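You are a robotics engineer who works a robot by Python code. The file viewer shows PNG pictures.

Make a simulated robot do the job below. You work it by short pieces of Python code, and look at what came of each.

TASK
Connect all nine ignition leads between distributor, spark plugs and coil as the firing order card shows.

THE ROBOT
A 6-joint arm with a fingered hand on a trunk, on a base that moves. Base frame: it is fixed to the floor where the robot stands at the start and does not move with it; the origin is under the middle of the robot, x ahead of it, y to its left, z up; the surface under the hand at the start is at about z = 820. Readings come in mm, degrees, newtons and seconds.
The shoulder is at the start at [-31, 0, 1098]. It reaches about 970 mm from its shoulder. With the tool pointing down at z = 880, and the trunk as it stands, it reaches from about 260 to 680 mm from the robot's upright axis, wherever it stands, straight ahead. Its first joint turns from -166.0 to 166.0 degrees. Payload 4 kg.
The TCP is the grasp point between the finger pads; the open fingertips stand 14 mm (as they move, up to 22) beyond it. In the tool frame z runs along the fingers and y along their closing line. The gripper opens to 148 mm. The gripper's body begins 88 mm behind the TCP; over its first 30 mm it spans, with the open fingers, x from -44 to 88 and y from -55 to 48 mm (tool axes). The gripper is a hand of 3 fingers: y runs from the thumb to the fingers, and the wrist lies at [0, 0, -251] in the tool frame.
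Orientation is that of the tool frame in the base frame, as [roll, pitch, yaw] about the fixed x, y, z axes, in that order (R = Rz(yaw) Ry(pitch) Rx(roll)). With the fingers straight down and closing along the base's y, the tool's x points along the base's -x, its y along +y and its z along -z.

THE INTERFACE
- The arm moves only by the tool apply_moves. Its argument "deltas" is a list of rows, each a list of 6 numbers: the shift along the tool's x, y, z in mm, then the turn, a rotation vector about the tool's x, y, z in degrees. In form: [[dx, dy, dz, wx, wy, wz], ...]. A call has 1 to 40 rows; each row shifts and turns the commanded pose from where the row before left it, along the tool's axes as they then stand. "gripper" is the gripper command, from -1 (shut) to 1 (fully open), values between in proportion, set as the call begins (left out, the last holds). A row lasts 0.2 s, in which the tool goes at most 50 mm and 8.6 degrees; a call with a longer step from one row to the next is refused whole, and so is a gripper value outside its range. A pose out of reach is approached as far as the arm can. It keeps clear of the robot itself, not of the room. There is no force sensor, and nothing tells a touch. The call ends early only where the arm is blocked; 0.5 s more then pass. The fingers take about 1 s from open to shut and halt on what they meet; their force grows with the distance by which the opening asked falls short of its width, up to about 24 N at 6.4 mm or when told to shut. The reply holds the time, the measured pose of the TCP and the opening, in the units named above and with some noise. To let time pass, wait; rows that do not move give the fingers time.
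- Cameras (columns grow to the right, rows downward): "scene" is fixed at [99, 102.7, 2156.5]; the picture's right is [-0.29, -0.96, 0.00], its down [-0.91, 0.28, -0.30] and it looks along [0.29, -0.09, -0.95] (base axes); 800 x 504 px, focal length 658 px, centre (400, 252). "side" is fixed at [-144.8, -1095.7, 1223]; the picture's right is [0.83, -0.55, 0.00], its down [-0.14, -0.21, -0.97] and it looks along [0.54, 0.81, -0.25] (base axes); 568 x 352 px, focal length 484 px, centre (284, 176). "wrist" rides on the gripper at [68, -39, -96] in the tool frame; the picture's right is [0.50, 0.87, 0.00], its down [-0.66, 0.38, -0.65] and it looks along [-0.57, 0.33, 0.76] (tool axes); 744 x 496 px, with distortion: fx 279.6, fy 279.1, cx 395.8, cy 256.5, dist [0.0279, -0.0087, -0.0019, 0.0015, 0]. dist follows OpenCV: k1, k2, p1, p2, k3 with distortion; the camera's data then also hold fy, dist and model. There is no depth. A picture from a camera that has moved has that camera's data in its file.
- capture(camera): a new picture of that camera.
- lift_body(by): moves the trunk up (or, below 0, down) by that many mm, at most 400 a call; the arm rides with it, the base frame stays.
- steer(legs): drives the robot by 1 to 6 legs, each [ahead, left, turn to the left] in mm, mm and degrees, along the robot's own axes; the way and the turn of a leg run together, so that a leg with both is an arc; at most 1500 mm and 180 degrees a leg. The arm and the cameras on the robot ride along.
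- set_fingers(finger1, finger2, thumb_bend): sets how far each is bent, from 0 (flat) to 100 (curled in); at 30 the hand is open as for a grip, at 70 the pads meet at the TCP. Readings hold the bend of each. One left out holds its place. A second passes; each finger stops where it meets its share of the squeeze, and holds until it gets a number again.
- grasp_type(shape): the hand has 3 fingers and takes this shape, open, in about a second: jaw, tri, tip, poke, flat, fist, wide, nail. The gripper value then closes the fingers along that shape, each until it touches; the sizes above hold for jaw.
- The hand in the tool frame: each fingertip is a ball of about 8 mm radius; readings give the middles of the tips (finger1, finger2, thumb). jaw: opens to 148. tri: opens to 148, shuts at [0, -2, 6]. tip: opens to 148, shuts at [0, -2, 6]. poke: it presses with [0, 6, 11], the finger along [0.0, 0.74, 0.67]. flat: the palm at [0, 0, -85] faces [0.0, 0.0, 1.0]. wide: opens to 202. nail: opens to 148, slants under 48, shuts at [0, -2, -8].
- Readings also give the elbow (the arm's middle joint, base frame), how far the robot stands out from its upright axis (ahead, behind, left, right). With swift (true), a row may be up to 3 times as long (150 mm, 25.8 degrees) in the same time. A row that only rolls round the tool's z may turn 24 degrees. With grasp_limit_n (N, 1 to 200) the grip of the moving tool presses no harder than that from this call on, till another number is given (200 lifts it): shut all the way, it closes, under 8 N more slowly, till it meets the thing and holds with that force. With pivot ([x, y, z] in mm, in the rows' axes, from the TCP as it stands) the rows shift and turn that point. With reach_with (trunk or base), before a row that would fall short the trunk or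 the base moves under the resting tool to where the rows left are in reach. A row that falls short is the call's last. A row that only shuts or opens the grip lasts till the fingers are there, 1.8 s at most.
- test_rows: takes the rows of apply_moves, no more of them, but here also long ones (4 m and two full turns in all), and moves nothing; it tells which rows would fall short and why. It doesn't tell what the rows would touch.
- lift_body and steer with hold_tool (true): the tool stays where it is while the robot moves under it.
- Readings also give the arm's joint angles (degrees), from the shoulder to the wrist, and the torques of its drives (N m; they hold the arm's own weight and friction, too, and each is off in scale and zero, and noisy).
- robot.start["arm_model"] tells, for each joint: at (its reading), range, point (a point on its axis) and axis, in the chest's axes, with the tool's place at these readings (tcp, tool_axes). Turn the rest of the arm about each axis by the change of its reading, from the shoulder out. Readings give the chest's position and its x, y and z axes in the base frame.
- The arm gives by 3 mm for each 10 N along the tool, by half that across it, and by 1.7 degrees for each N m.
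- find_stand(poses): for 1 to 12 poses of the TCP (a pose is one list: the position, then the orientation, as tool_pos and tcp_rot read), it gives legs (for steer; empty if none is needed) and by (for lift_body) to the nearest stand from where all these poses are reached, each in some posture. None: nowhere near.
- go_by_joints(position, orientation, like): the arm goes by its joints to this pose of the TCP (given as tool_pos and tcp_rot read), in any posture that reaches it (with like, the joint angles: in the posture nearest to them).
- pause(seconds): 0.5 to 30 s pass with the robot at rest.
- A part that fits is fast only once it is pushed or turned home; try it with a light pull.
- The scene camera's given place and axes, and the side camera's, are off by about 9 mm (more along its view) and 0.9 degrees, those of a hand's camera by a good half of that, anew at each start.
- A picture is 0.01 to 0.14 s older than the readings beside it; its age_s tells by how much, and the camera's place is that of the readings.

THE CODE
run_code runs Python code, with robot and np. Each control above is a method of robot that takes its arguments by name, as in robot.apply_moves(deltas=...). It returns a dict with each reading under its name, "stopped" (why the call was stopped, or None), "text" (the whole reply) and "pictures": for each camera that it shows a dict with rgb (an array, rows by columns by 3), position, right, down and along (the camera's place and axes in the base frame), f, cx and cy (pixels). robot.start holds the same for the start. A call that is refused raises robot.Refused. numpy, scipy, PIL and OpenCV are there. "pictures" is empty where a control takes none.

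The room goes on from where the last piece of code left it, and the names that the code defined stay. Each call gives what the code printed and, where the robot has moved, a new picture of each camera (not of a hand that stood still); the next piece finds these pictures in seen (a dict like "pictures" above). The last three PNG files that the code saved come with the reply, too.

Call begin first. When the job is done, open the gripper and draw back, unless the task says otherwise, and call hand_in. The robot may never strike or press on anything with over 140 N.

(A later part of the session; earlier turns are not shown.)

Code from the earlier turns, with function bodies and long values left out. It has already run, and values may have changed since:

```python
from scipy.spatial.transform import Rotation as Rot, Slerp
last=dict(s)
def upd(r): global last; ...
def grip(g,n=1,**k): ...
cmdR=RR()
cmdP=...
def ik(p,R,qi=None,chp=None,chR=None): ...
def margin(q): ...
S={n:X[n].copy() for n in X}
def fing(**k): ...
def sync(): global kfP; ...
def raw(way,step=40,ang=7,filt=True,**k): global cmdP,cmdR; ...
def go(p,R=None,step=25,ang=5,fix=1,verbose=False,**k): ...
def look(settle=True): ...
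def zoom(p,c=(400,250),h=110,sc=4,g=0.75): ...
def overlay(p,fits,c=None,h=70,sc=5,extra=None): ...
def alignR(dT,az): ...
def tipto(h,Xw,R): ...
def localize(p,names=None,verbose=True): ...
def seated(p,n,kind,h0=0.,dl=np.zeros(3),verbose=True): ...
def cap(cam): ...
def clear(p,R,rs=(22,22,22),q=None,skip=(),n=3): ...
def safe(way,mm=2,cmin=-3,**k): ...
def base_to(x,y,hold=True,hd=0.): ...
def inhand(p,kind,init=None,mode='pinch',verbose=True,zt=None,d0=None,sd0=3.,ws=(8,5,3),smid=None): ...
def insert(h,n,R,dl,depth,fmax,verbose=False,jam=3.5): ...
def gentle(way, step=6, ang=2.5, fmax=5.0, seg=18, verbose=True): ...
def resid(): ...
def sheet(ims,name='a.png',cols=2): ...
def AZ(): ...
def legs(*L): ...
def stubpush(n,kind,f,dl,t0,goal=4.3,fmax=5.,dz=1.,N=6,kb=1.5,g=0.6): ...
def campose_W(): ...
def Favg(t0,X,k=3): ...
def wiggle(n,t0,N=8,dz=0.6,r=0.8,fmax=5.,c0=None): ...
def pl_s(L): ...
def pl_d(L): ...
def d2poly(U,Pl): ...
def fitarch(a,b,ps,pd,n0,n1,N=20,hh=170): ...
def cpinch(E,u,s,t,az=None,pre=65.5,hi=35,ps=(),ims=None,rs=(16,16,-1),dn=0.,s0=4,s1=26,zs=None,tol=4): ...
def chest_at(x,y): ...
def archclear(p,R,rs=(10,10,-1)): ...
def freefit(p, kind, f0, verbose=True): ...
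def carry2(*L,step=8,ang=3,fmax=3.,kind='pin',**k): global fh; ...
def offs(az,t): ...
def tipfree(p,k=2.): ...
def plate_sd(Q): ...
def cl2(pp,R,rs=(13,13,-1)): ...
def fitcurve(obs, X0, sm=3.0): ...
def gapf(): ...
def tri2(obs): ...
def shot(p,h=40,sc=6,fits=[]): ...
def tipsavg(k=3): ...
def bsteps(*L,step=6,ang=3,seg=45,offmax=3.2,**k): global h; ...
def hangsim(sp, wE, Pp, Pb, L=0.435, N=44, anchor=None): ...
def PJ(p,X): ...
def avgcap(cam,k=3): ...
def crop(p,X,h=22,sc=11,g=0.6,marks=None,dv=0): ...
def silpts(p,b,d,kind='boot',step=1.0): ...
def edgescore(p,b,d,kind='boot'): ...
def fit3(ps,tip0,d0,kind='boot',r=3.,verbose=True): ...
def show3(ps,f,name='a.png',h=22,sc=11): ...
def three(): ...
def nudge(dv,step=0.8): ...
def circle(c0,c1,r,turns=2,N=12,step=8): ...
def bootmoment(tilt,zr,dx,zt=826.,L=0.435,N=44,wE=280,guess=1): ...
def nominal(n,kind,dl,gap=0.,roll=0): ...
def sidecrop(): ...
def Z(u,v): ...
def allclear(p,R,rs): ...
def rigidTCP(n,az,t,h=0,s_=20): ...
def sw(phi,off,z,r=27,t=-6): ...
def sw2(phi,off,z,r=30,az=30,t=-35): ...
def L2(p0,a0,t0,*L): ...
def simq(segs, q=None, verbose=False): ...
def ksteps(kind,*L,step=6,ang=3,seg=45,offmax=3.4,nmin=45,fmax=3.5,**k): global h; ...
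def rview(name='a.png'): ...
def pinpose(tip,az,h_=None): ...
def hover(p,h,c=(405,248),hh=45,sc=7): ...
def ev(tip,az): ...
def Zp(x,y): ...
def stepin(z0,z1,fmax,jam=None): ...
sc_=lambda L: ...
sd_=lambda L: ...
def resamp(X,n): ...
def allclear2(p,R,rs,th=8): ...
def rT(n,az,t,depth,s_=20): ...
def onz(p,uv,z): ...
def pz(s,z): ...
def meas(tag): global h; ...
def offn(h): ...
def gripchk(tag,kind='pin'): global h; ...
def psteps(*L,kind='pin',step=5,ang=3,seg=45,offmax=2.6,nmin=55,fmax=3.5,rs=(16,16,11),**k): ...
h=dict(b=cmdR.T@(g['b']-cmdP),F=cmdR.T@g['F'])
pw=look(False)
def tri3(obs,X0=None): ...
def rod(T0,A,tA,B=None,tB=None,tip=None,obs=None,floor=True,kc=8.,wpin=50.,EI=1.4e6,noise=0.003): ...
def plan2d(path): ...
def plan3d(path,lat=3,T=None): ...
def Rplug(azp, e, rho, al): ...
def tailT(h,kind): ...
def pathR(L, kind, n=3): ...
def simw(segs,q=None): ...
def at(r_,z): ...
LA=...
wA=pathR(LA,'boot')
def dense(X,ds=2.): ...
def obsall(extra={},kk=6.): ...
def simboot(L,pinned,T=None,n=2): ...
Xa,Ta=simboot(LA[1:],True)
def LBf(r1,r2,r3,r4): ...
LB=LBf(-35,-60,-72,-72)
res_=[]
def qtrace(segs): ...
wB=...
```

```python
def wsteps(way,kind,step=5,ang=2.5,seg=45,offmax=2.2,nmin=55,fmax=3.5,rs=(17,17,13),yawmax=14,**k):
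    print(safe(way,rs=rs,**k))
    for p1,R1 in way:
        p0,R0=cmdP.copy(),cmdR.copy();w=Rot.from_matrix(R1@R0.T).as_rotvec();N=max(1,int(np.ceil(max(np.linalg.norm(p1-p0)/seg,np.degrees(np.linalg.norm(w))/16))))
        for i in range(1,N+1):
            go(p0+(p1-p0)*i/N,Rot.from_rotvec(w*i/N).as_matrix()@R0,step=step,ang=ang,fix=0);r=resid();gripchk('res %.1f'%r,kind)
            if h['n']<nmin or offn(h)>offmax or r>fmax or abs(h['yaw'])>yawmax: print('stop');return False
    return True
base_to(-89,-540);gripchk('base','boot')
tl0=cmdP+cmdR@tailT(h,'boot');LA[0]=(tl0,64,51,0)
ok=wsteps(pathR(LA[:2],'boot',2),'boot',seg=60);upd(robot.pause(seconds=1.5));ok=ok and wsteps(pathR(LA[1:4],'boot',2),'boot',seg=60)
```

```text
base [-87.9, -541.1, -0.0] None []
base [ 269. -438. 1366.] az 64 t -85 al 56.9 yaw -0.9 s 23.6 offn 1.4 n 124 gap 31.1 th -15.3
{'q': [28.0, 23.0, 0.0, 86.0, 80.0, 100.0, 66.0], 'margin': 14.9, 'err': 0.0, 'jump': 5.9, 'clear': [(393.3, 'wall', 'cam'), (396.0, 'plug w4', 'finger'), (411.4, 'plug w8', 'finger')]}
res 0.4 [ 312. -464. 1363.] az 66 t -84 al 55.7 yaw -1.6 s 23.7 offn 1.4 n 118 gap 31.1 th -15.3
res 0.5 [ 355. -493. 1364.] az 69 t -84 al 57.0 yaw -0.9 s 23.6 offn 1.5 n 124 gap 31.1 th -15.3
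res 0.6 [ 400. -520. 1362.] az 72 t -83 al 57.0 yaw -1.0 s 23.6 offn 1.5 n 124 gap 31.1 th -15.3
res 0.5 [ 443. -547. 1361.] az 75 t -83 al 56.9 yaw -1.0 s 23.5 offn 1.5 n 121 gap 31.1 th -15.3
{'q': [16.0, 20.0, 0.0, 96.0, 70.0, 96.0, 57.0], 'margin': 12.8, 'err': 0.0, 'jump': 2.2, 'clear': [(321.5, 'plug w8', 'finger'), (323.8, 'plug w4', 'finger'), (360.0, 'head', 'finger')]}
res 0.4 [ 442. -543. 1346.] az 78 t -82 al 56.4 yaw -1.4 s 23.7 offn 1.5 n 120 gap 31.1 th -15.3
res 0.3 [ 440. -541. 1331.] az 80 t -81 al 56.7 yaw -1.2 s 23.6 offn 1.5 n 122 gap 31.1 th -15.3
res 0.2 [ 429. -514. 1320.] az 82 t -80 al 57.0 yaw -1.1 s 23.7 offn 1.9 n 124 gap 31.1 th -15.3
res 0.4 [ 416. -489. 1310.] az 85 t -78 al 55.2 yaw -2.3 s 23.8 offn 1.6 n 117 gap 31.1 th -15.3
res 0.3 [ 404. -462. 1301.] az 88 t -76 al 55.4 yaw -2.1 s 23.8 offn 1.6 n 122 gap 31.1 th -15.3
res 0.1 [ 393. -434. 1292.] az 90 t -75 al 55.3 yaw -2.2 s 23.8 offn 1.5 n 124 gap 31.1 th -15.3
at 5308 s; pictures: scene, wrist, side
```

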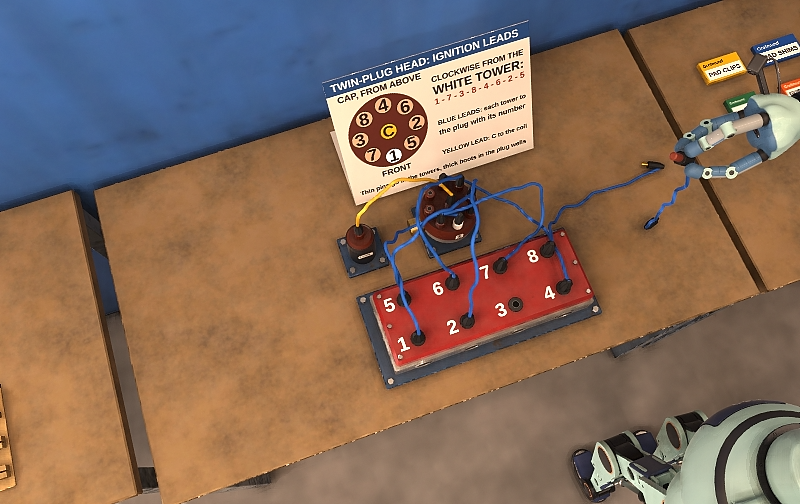

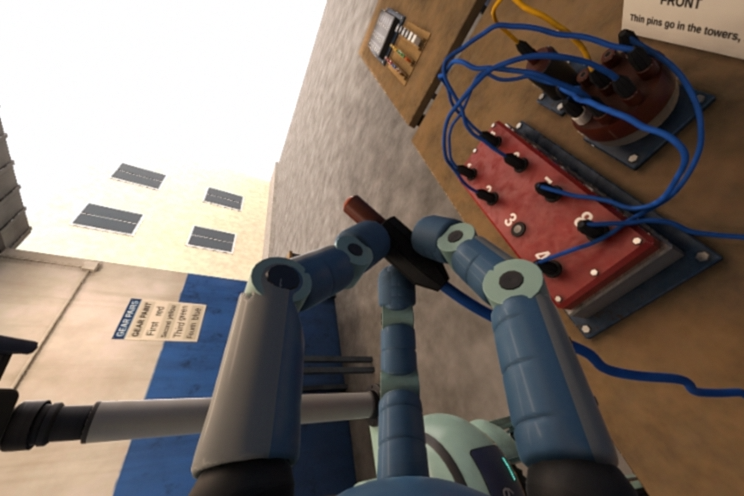

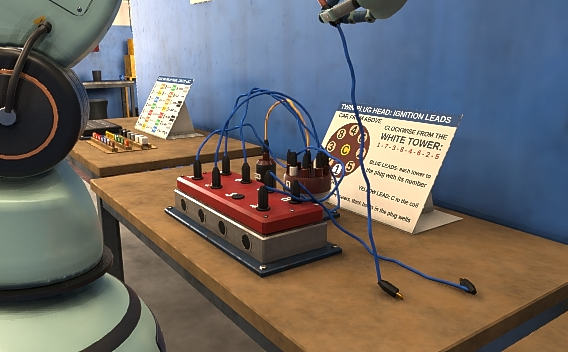

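```python
p2=cap('side');ps=cap('scene');sheet([zoom(p2,(390,275),40,9),zoom(ps,(655,215),40,9)],'a.png',2)
ok=wsteps(pathR(LA[3:],'boot',2),'boot',seg=60);print(last['joint angles'])
```

```text
{'q': [-8.0, 27.0, 0.0, 103.0, 62.0, 74.0, 48.0], 'margin': 19.3, 'err': 0.0, 'jump': 4.4, 'clear': [(135.8, 'plug w4', 'finger'), (139.0, 'plug w8', 'finger'), (152.8, 'plug w7', 'finger')]}
res 0.1 [ 385. -410. 1270.] az 94 t -74 al 55.8 yaw -1.6 s 23.8 offn 1.8 n 125 gap 31.1 th -15.3
res 0.6 [ 378. -385. 1251.] az 98 t -73 al 55.4 yaw -1.3 s 23.7 offn 1.5 n 127 gap 31.1 th -15.3
res 0.6 [ 370. -360. 1232.] az 102 t -71 al 55.9 yaw -1.6 s 23.8 offn 1.6 n 124 gap 31.1 th -15.3
res 0.5 [ 362. -335. 1215.] az 105 t -70 al 56.6 yaw -1.2 s 23.7 offn 1.5 n 129 gap 31.1 th -15.3
res 0.5 [ 354. -300. 1173.] az 105 t -65 al 55.9 yaw -1.9 s 23.8 offn 1.6 n 126 gap 31.1 th -15.3
res 0.8 [ 342. -263. 1132.] az 105 t -60 al 56.2 yaw -1.6 s 23.8 offn 1.6 n 131 gap 31.1 th -15.3
[-8.6, 26.6, 0.0, 103.4, 62.8, 73.7, 48.2]
at 5322 s; pictures: scene, wrist, side, a.png
```

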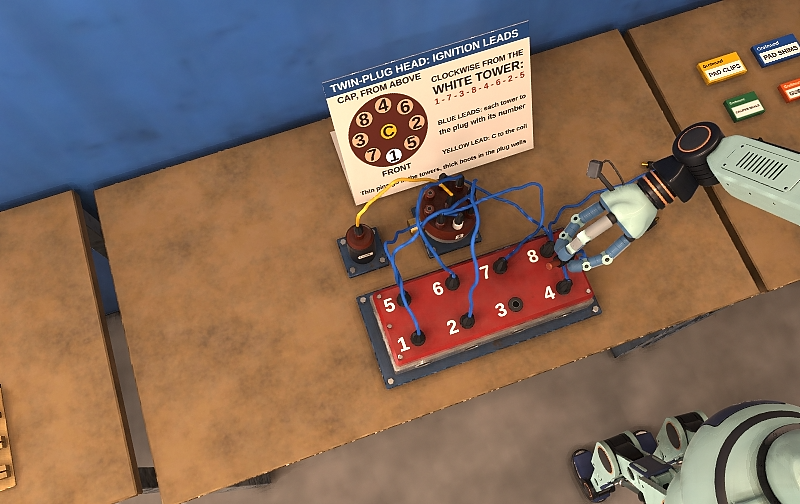

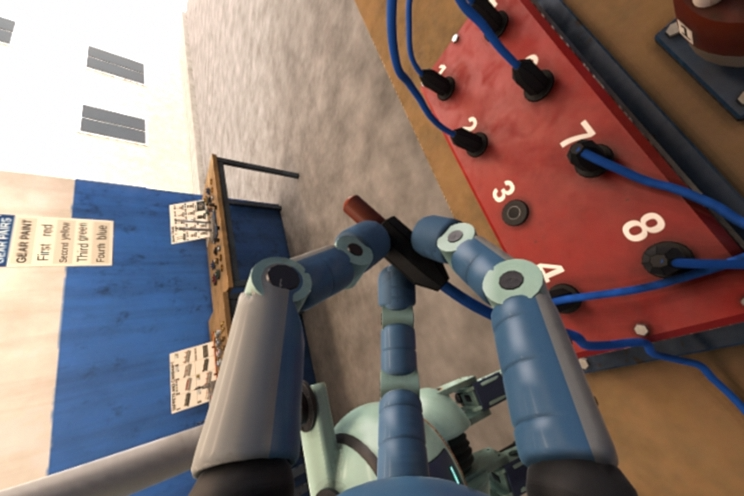

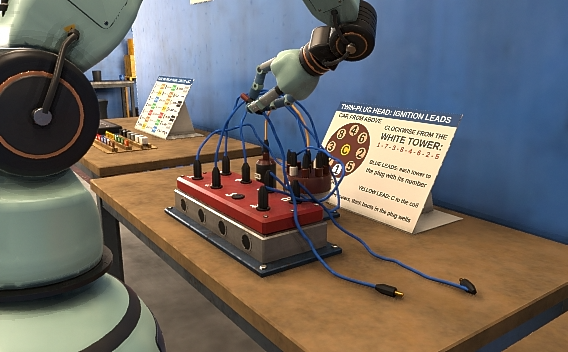

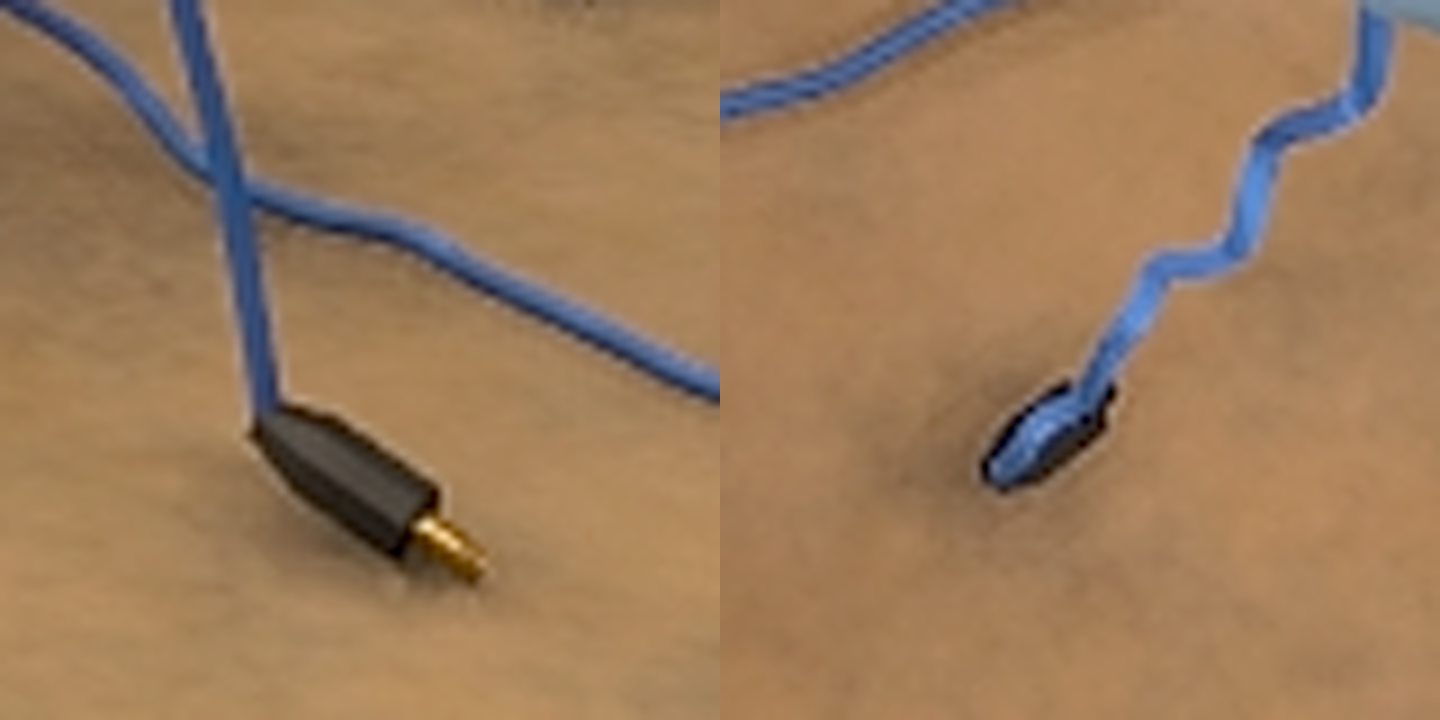

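```python
LB=LBf(-22,-48,-68,-72);wB=pathR(LB,'boot')
print(qtrace([((-245,-680),wB)])[0])
base_to(-245,-680);gripchk('base','boot')
ok=wsteps(wB[:6],'boot',seg=40,step=4,ang=2);print(ok,last['joint angles'])
```

```text
{'m': 29, 'q6': 15, 'err': 0, 'end': [-54, 58, 0, 76, -88, 47, 125]}
base [-247.6, -679.3, -0.1] None []
base [ 340. -258. 1133.] az 105 t -60 al 56.9 yaw -1.5 s 23.9 offn 2.0 n 123 gap 31.1 th -15.3
{'q': [-42.0, 38.0, 0.0, 85.0, -29.0, 15.0, 114.0], 'margin': 47.6, 'err': 0.0, 'jump': 23.6, 'clear': [(82.0, 'plug w4', 'finger'), (100.1, 'plug w7', 'finger'), (111.4, 'plug w2', 'finger')]}
res 0.6 [ 339. -253. 1122.] az 103 t -52 al 56.4 yaw -1.5 s 23.9 offn 1.7 n 118 gap 31.1 th -15.3
res 0.8 [ 335. -244. 1111.] az 102 t -47 al 57.1 yaw -0.9 s 23.8 offn 1.7 n 125 gap 31.1 th -15.3
res 0.8 [ 329. -234. 1101.] az 103 t -41 al 57.5 yaw -0.4 s 23.7 offn 1.7 n 124 gap 31.1 th -15.3
res 0.7 [ 327. -224. 1088.] az 109 t -30 al 56.1 yaw -1.1 s 23.9 offn 1.7 n 135 gap 31.1 th -15.3
res 0.2 [ 320. -216. 1072.] az 120 t -13 al 61.2 yaw 1.8 s 23.4 offn 2.1 n 132 gap 31.1 th -15.3
res 0.7 [ 316. -208. 1059.] az 134 t 8 al 67.3 yaw 5.8 s 23.4 offn 1.3 n 95 gap 31.1 th -15.3
True [-41.7, 38.3, 0.0, 85.1, -28.5, 14.6, 114.1]
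at 5338 s; pictures: scene, wrist, side
```

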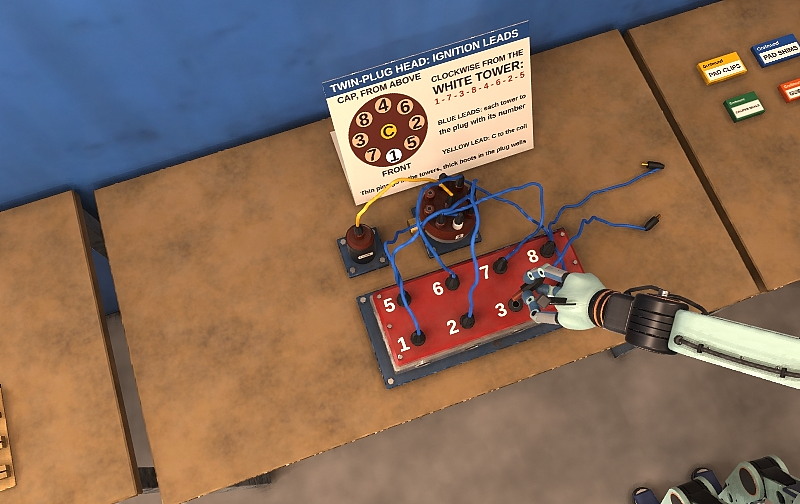

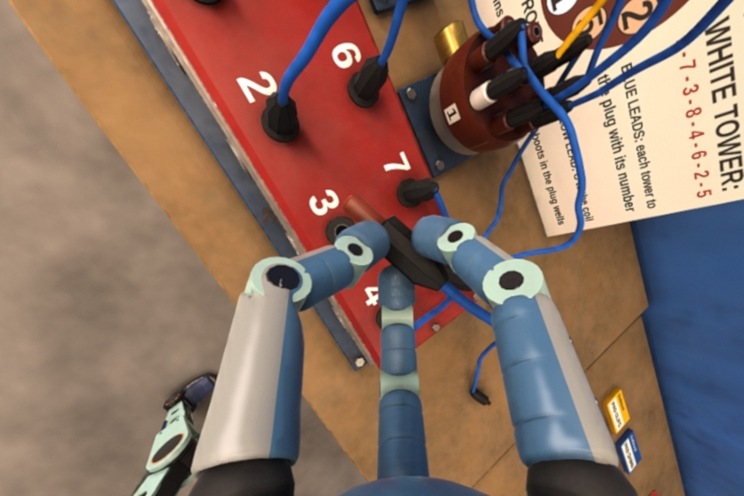

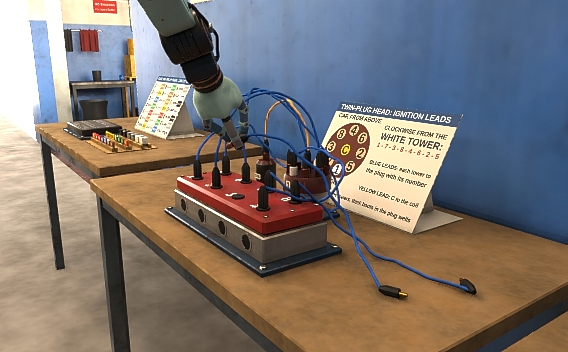

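```python
p=look();href=inhand(pw,'boot',init=h,mode='two');h2=inhand(p,'boot',init=href,mode='two');print(offn(href),offn(h2))
sheet([hover(p,href,c=(400,245),hh=65,sc=6),hover(p,h2,c=(400,245),hh=65,sc=6)],'a.png',2)
```

```text
in hand: tip [ -3.72 -30.86  37.99] al 56.0 yaw -1.7 s 23.8 off [ 1.  -1.6 -2.3] n 118 215 rms 0.27 tipd [16.8, 14.8, 18.2] | W [ 327.11  389.12 1348.28] [0.17 0.77 0.61]
in hand: tip [ -4.28 -29.83  38.81] al 55.1 yaw -2.6 s 23.5 off [ 0.8 -1.9 -2.7] n 104 214 rms 0.21 tipd [16.7, 15.1, 19.0] | W [ 315.93 -173.69 1024.52] [-0.24  0.81 -0.53]
1.231752038776778 2.0731671092512647
at 5339 s; pictures: scene, wrist, side, a.png
```

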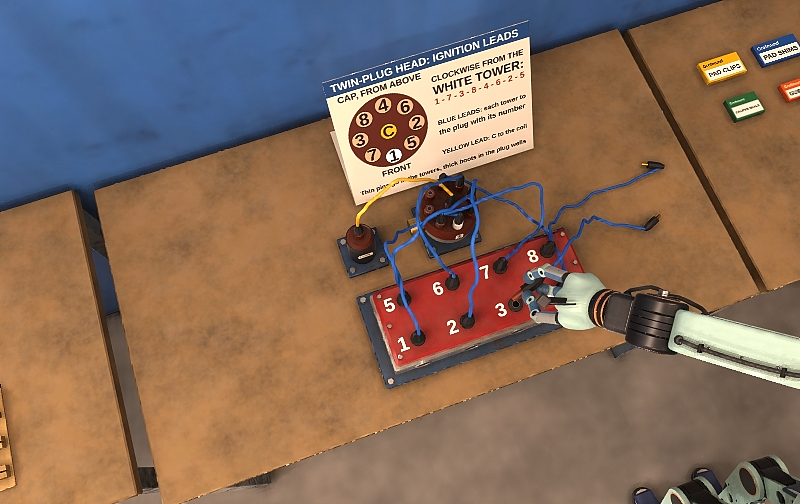

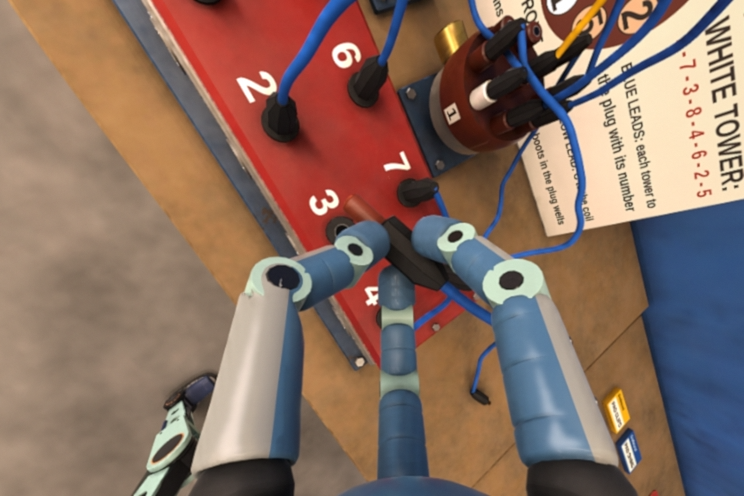

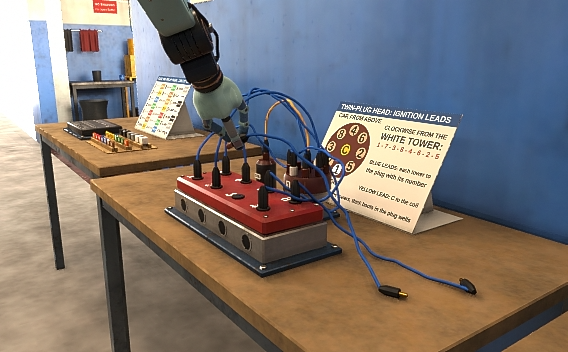

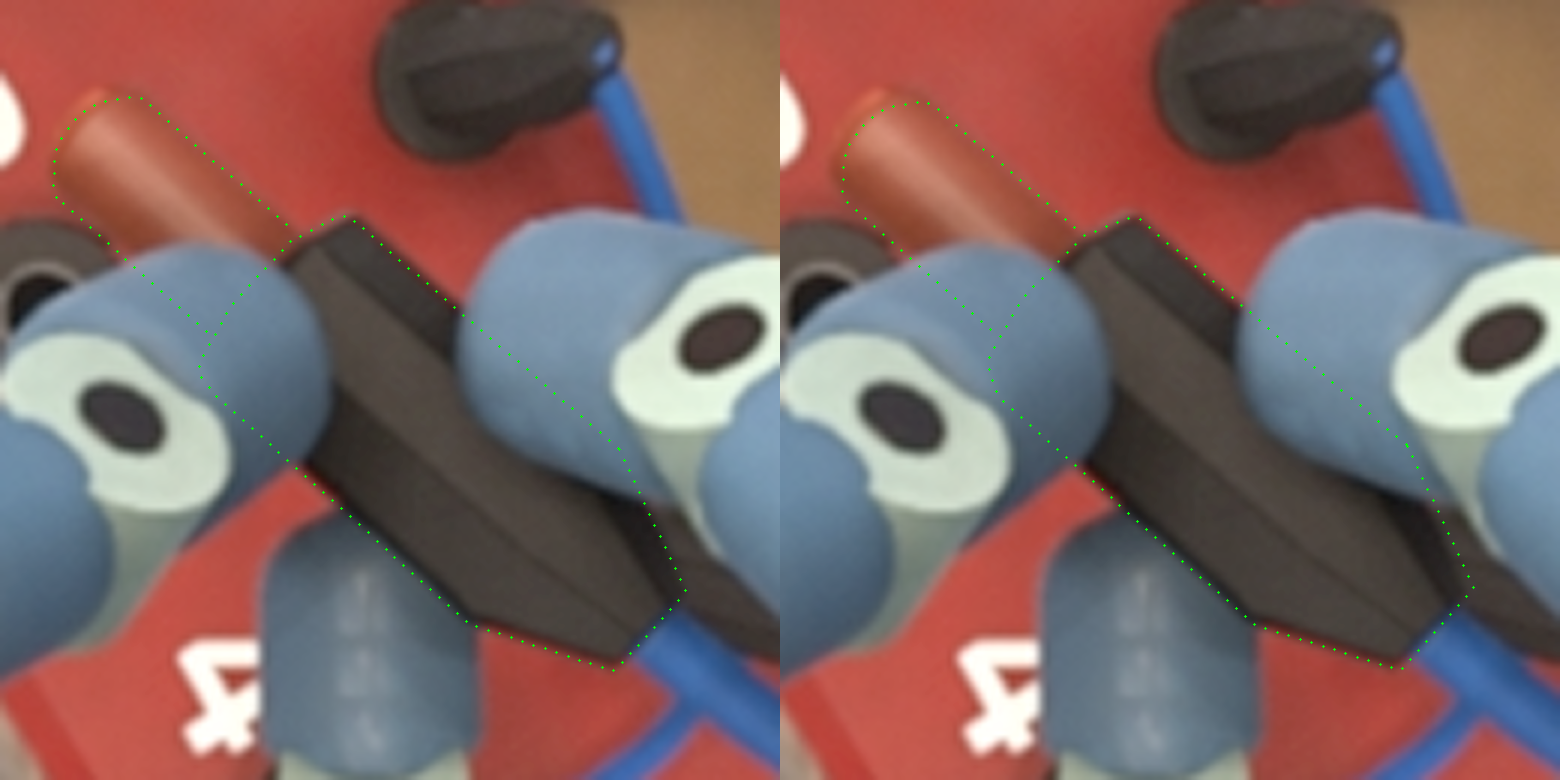

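```python
ims=[];h=href
print(safe(wB[6:12],rs=(17,17,13)))
for p1,R1 in wB[6:12]:
    go(p1,R1,step=3,ang=1.5,fix=0);h=href;p=gripchk('res %.1f'%resid(),'boot');ims.append(hover(p,href,c=(400,245),hh=65,sc=4))
    if h['n']<70 or offn(h)>2.9: break
sheet(ims,'a.png',3);print(last['joint angles'])
```

```text
{'q': [-54.0, 55.0, 0.0, 78.0, -87.0, 47.0, 122.0], 'margin': 28.1, 'err': 0.0, 'jump': 18.4, 'clear': [(36.0, 'head', 'finger'), (59.7, 'plug w2', 'finger'), (66.2, 'plug w4', 'finger')]}
res 0.4 [ 313. -202. 1044.] az 148 t 29 al 58.9 yaw 1.5 s 23.3 offn 1.6 n 126 gap 31.1 th -15.3
res 0.4 [ 312. -197. 1028.] az 161 t 41 al 55.4 yaw -0.2 s 23.8 offn 1.8 n 126 gap 31.1 th -15.3
res 0.4 [ 309. -193. 1014.] az 171 t 49 al 59.4 yaw 3.5 s 23.8 offn 2.5 n 142 gap 30.5 th -15.3
res 0.4 [ 310. -192. 1003.] az 174 t 51 al 58.8 yaw 3.5 s 23.7 offn 2.5 n 144 gap 30.5 th -15.3
res 0.6 [ 310. -195.  994.] az 176 t 54 al 58.6 yaw 4.7 s 23.3 offn 2.9 n 144 gap 31.8 th -15.3
[-52.9, 51.7, 0.0, 80.3, -86.8, 41.4, 128.8]
at 5349 s; pictures: scene, wrist, side, a.png
```

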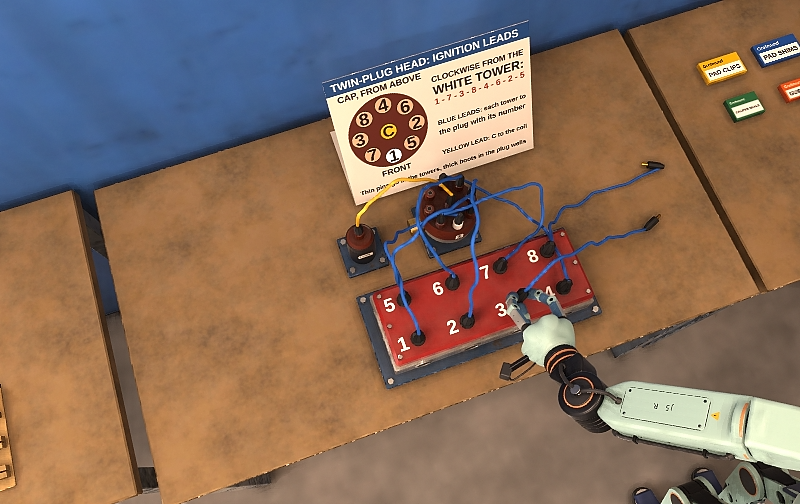

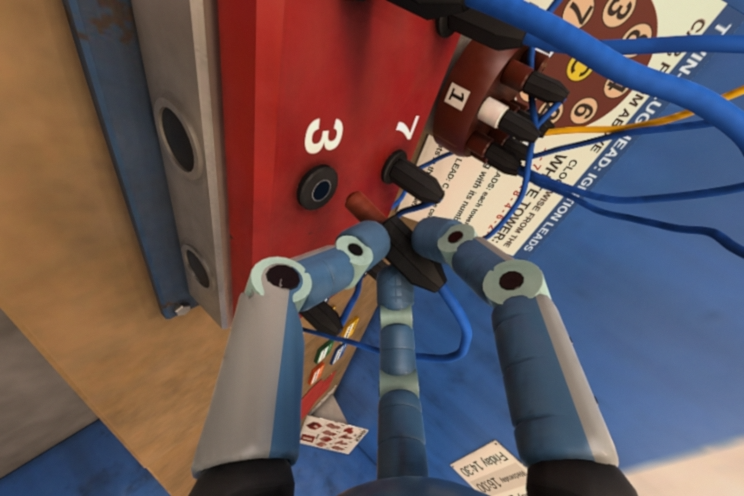

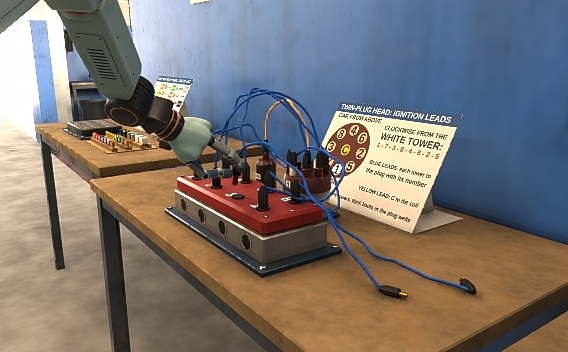

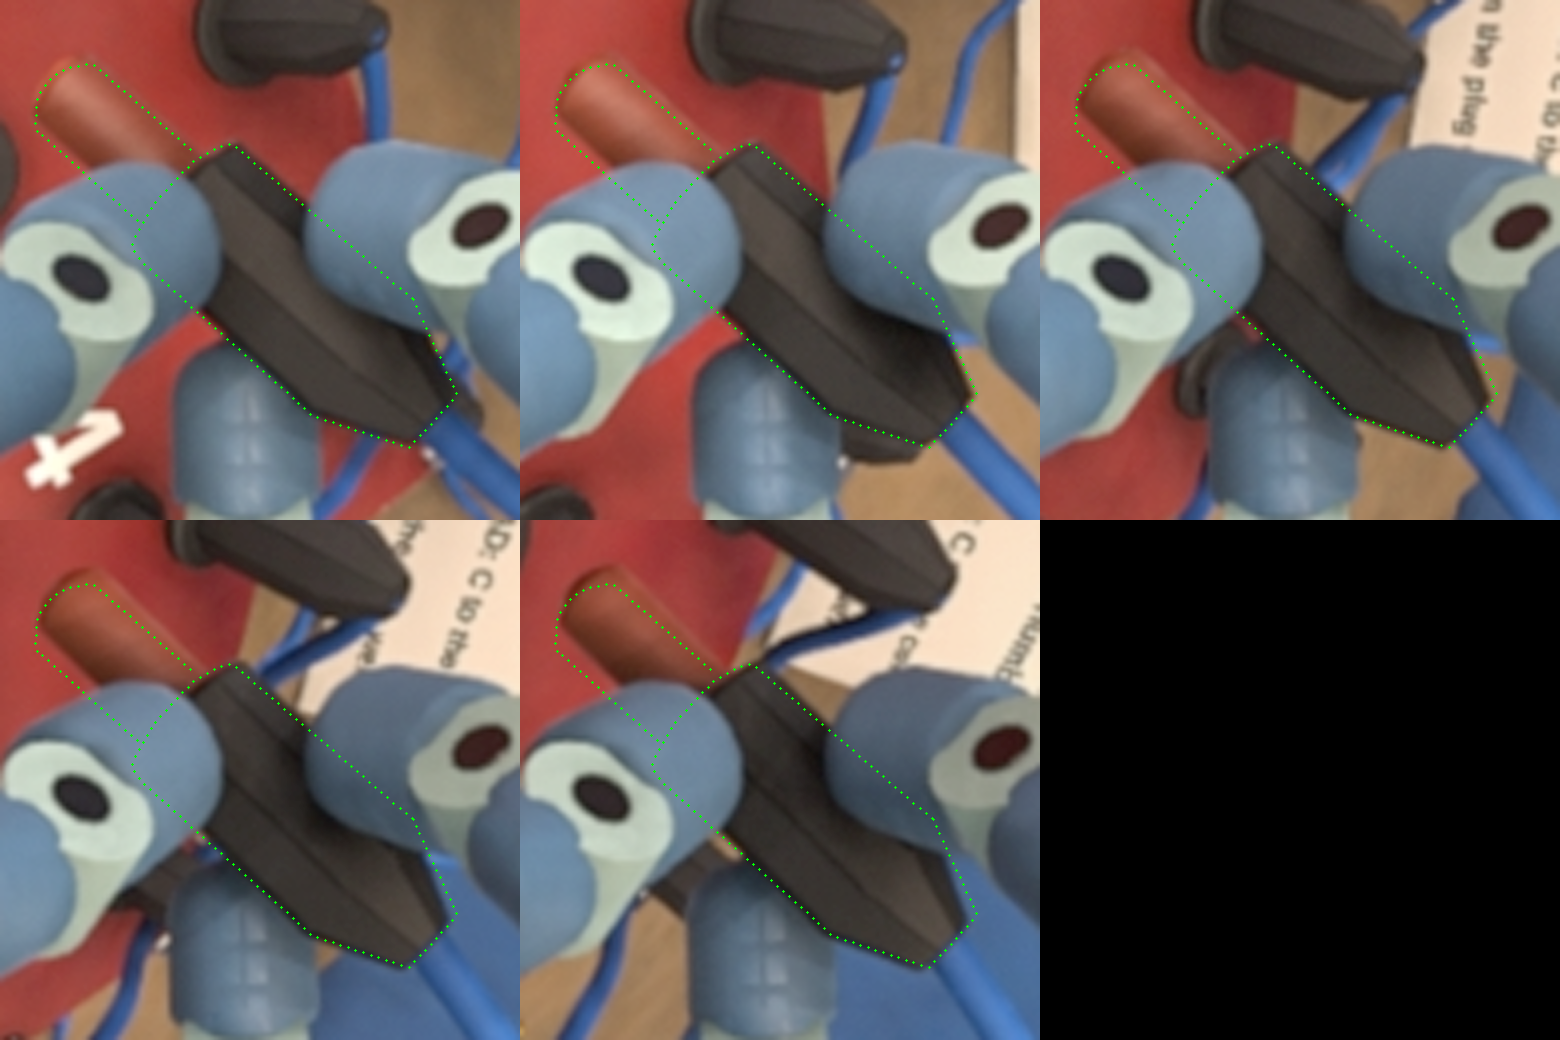

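```python
p=look();dl=localize(p);h=inhand(p,'boot',init=h,mode='two');print('offn',offn(h))
Rt=alignR(h['d'],180);R3=Rot.from_rotvec(Rot.from_matrix(Rt@cmdR.T).as_rotvec()*0.7).as_matrix()@cmdR
go(tipto(h,S['w3']-dl+[0,0,8],R3),R3,step=2,ang=1,fix=1);p=look();dl=localize(p);h=inhand(p,'boot',init=h,mode='two');print('offn',offn(h),gapf())
sheet([hover(p,h,c=(385,235),hh=70,sc=6)],'a.png',1)
```

```text
rings [('w3', [0.1, -1.1])] -> true minus believed [ 0.27  0.73 -0.31]
in hand: tip [  1.07 -31.73  36.2 ] al 58.6 yaw 4.6 s 23.3 off [ 0.5 -1.9 -3.2] n 147 220 rms 0.14 tipd [16.8, 15.8, 17.5] | W [ 321.23 -187.66  947.31] [-0.07  0.22 -0.97]
offn 2.9716287467331695
rings [('w3', [-1.1, 0.1])] -> true minus believed [0.39 0.32 0.32]
in hand: tip [  1.01 -31.64  36.66] al 58.1 yaw 4.5 s 23.5 off [ 0.4 -1.9 -3.1] n 134 220 rms 0.17 tipd [16.8, 15.8, 17.6] | W [ 324.23 -198.35  932.79] [-0.02  0.07 -1.  ]
offn 3.006288322427686 31.751220448984323
at 5353 s; pictures: scene, wrist, side, a.png
```

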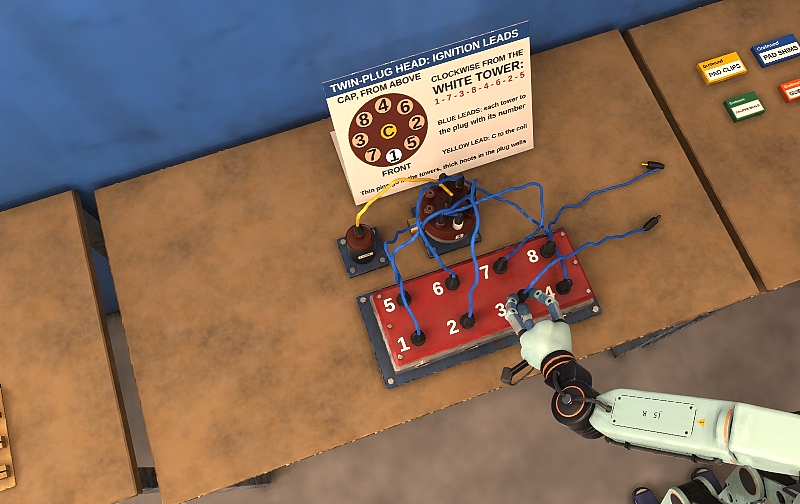

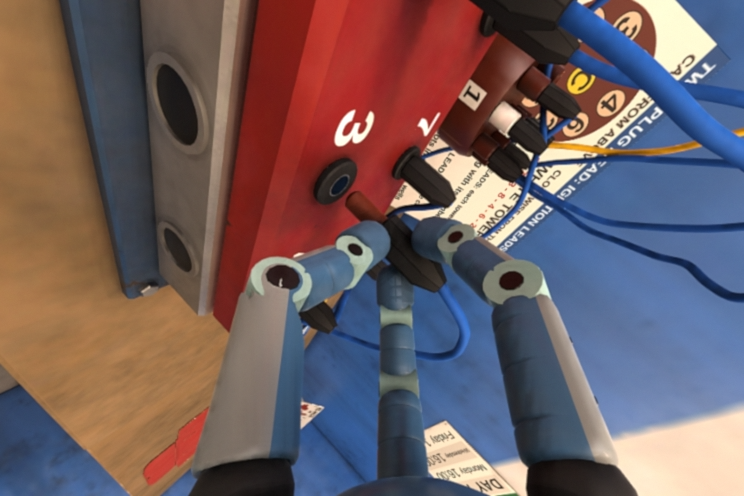

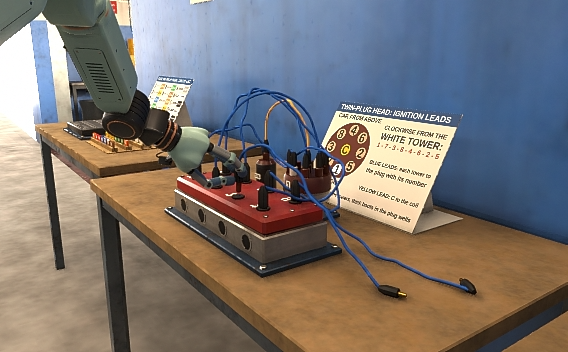

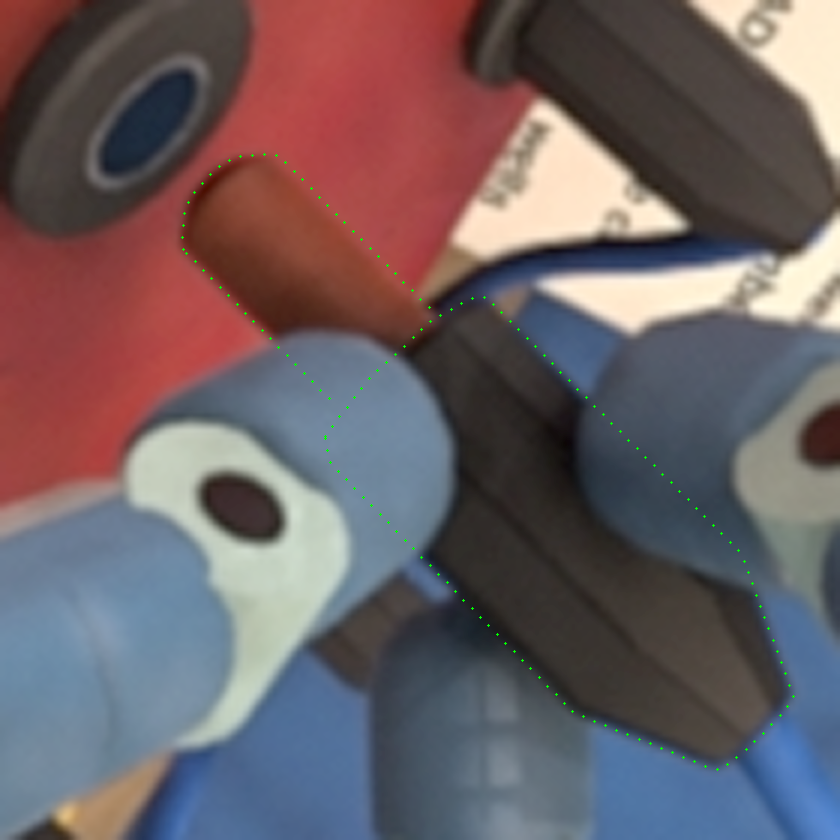

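```python
Rt=alignR(h['d'],180);R3=Rot.from_rotvec(Rot.from_matrix(Rt@cmdR.T).as_rotvec()*0.75).as_matrix()@cmdR
print(clear(tipto(h,S['w3']-[0,0,20],R3),R3,(17,17,15)))
res,t0,tg=insert(h,'w3',R3,dl,21,9)
p=look();sheet([zoom(p,(385,235),70,6)],'a.png',1)
```

```text
[(0.9, 'head', 'finger'), (47.6, 'plug w2', 'finger'), (58.9, 'plug w4', 'finger')]
done -2:0.0 -0:-0.1 0:-0.3 2:0.4 2:2.0 4:2.7 4:-0.4 6:0.2 6:-0.1 8:-0.2 8:0.8 10:1.6 10:2.5 12:2.7 12:3.0 14:3.3 14:2.7 16:2.5 16:3.3 18:4.2 18:4.6 20:4.5 20:5.5 F [-0.91 -0.82  5.53] [[13.7, 8.7, 9.5], [-16.9, 8.9, 9.7], [0.2, -15.3, 5.8]]
at 5370 s; pictures: scene, wrist, side, a.png
```

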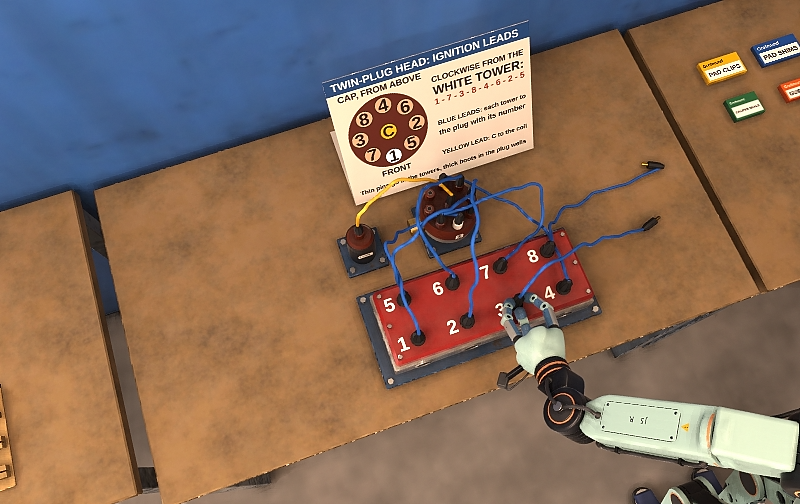

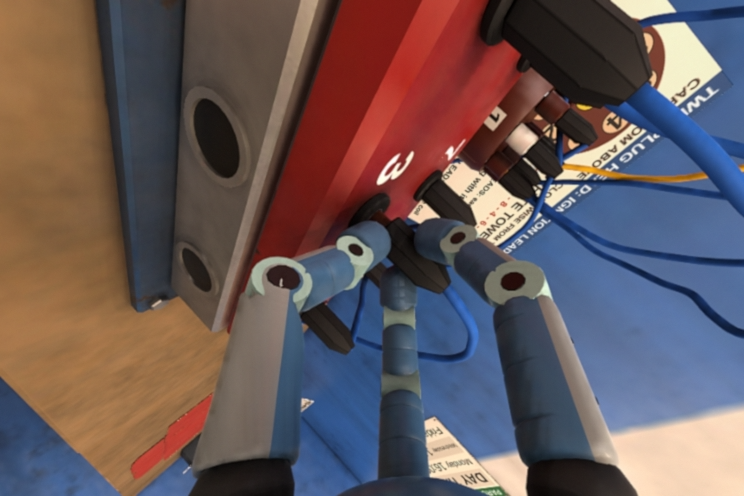

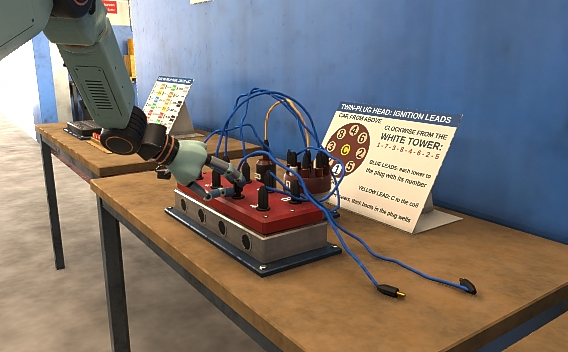

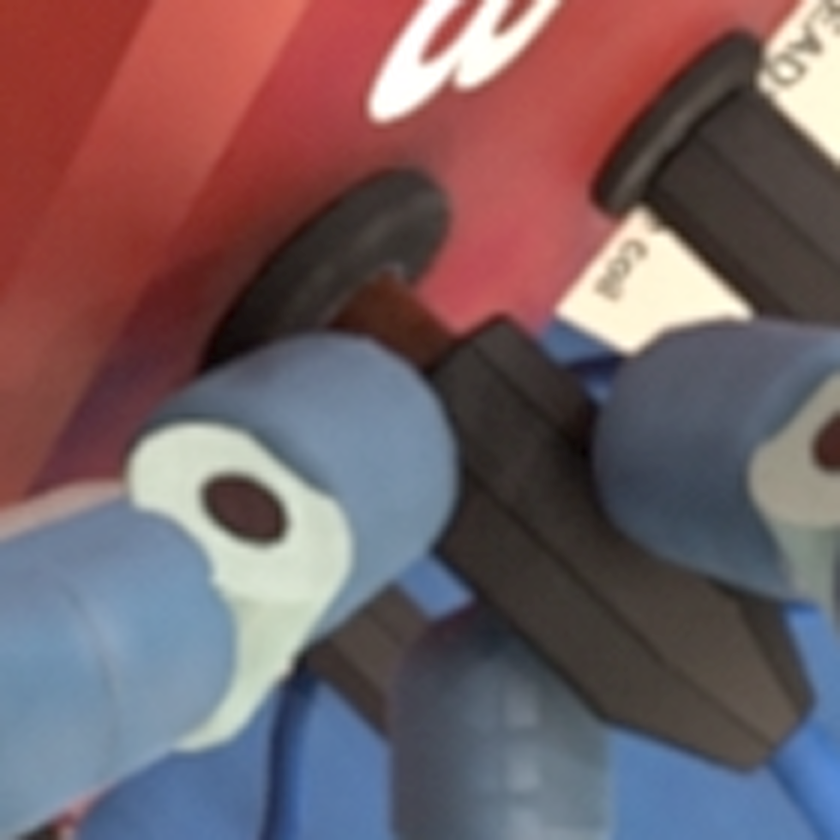

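```python
raw([(cmdP+[0,0,3],None)],1.5,1,filt=False);fing(finger1=60,finger2=60);sync()
print(gentle([(cmdP+[-6,0,6],None),(cmdP+[-45,0,30],None)],step=3,fmax=3));grip(-0.45,3);sync();go(cmdP+[-5,0,10],None,step=3,fix=1)
p=look();f=seated(p,'w3','boot',8,dl);sheet([overlay(p,f,c=(410,210),h=80,sc=4)],'a.png',1);a,b=rview('b.png')
```

```text
bend [60.0, 60.0, 65.0] tips [[22.1, 12.6, 7.0], [-21.8, 12.7, 7.7], [0.0, -15.5, 5.9]]
felt [0.6, 0.6, 0.6, 0.7]
True
w3 gap 9.3 dir [-0.06  0.03 -1.  ] 123 170
at 5380 s; pictures: scene, wrist, side, a.png, b.png
```

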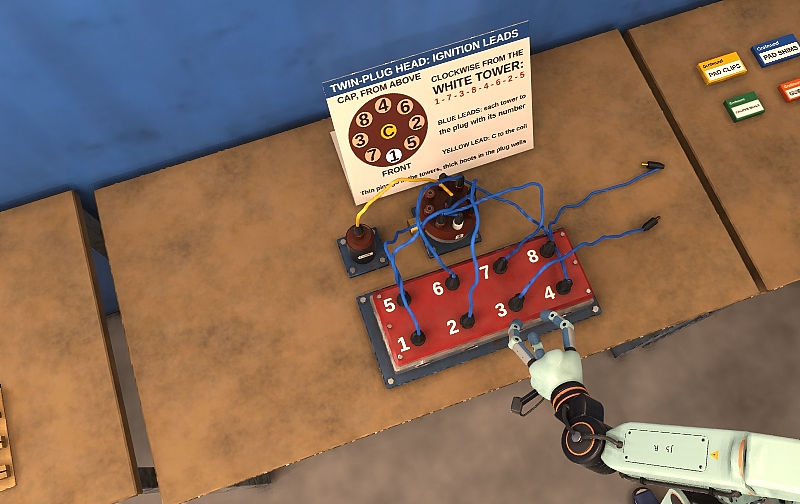

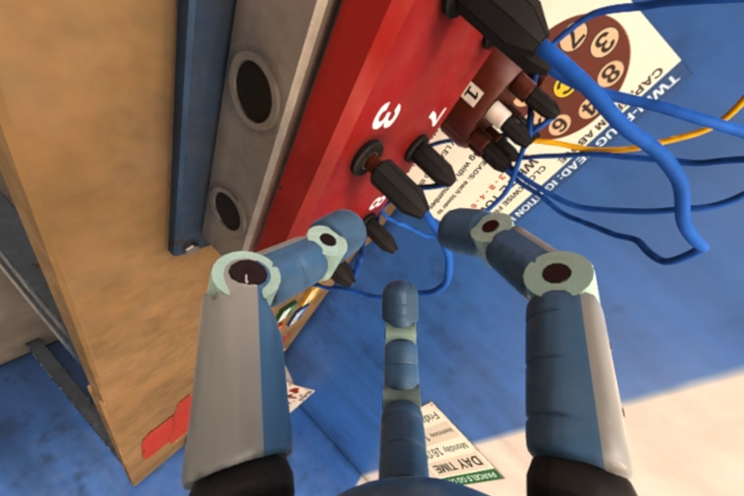

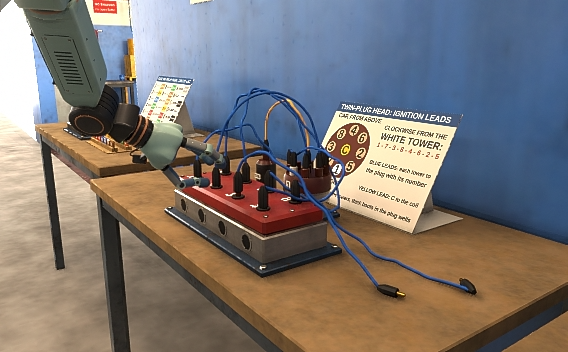

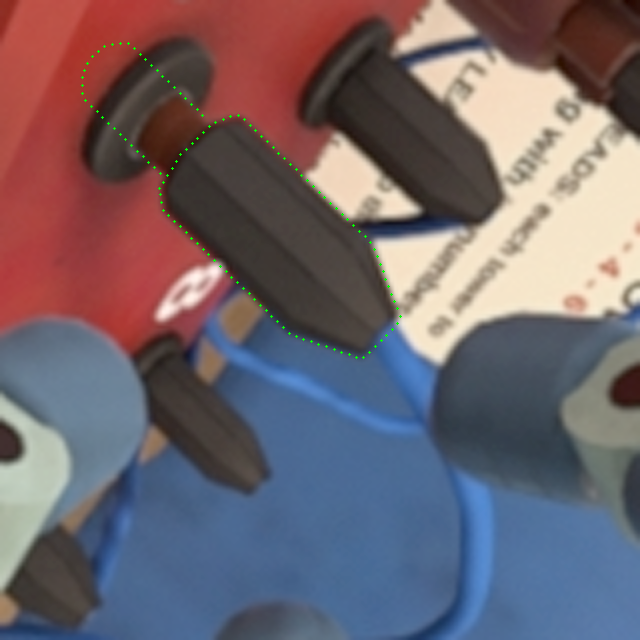

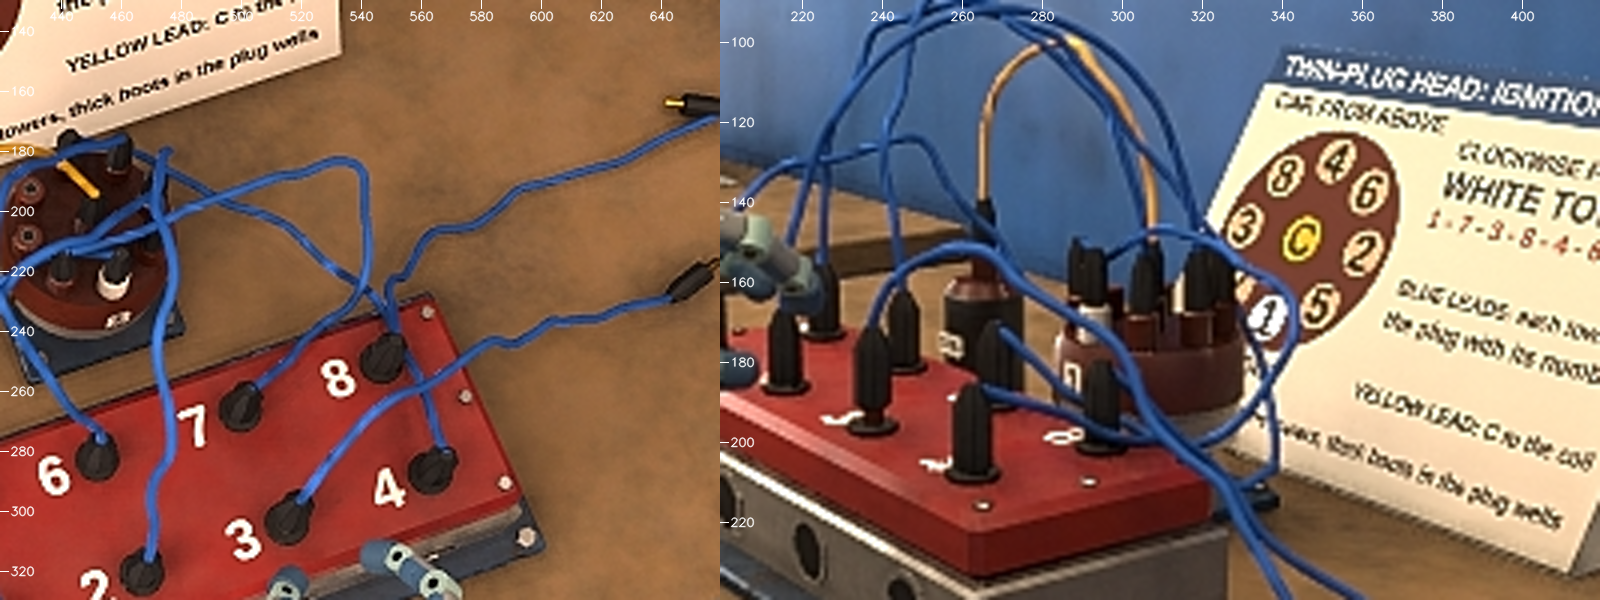

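```python
W=[((262,-200,1080),200,35),((290,-200,1085),238,12),((324,-197,1075),240,8),((324,-197,985),240,8)]
for b in ((-180,-560),(-150,-480),(-120,-450)): print(b,simq([(b,W)]),simq([((-247,-679),W[:1]),(b,W[1:])]))
```

```text
(-180, -560) [(23, 42, [-34.0, 42.0, 0.0, 81.0, 2.0, 47.0, -27.0])] [(46, 32, [-49.0, 35.0, 0.0, 85.0, -38.0, 31.0, 57.0]), (33, 41, [-34.0, 42.0, 0.0, 81.0, 2.0, 47.0, -27.0])]
(-150, -480) [(11, 56, [-29.0, 33.0, 0.0, 98.0, 4.0, 39.0, -34.0])] [(46, 32, [-49.0, 35.0, 0.0, 85.0, -38.0, 31.0, 57.0]), (18, 56, [-29.0, 33.0, 0.0, 98.0, 4.0, 39.0, -34.0])]
(-120, -450) [(5, 64, [-27.0, 28.0, 0.0, 107.0, 4.0, 35.0, -36.0])] [(46, 32, [-49.0, 35.0, 0.0, 85.0, -38.0, 31.0, 57.0]), (11, 64, [-27.0, 28.0, 0.0, 107.0, 4.0, 35.0, -36.0])]
at 5380 s; pictures: none, as the robot has not moved
```

```python
W1=[((252,-200,1040),178,42),((252,-200,1075),178,15)];W2=[((290,-200,1085),238,10),((324,-197,1075),240,8)]
print(simq([((-247,-679),W1),((-130,-480),W2+[((324,-197,955),240,8)])]))
way=legs(*W1);print(safe(way,rs=(28,28,28)));print([allclear2(p_,R,(28,28,28),20) for p_,R in way])
assert gentle(way,step=6,ang=3,seg=30,fmax=3.5)
base_to(-130,-480)
way=legs(*W2);print(safe(way,rs=(28,28,28)));print([allclear2(p_,R,(28,28,28),20) for p_,R in way])
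assert gentle(way,step=6,ang=3,seg=30,fmax=3.5)
assert gentle(legs(((324,-197,1000),240,8)),step=4,seg=20,fmax=3);p=look()
```

```text
[(46, 18, [-48.0, 47.0, 0.0, 58.0, -16.0, 64.0, 56.0]), (32, 16, [-30.0, 34.0, 0.0, 103.0, 4.0, 33.0, -33.0])]
{'q': [-48.0, 47.0, 0.0, 57.0, -16.0, 64.0, 56.0], 'margin': 50.9, 'err': 0.0, 'jump': 16.2, 'clear': [(74.7, 'head', 'finger'), (88.1, 'plug w2', 'finger'), (93.0, 'plug w4', 'finger')]}
['', '']
felt [0.6, 0.8, 0.4, 0.7, 0.4]
base [-137.2, -483.5, 0.2] None []
{'q': [-31.0, 24.0, 0.0, 96.0, 2.0, 49.0, -31.0], 'margin': 32.7, 'err': 0.0, 'jump': 11.6, 'clear': [(95.1, 'plug w7', 'finger'), (105.4, 'plug w4', 'finger'), (107.7, 'plug w2', 'finger')]}
['', '', '']
felt [0.6, 0.4, 0.7, 0.5, 0.4, 0.6, 0.7, 0.6, 0.4]
felt [0.2, 0.4, 0.2, 0.5]
at 5407 s; pictures: scene, wrist, side
```

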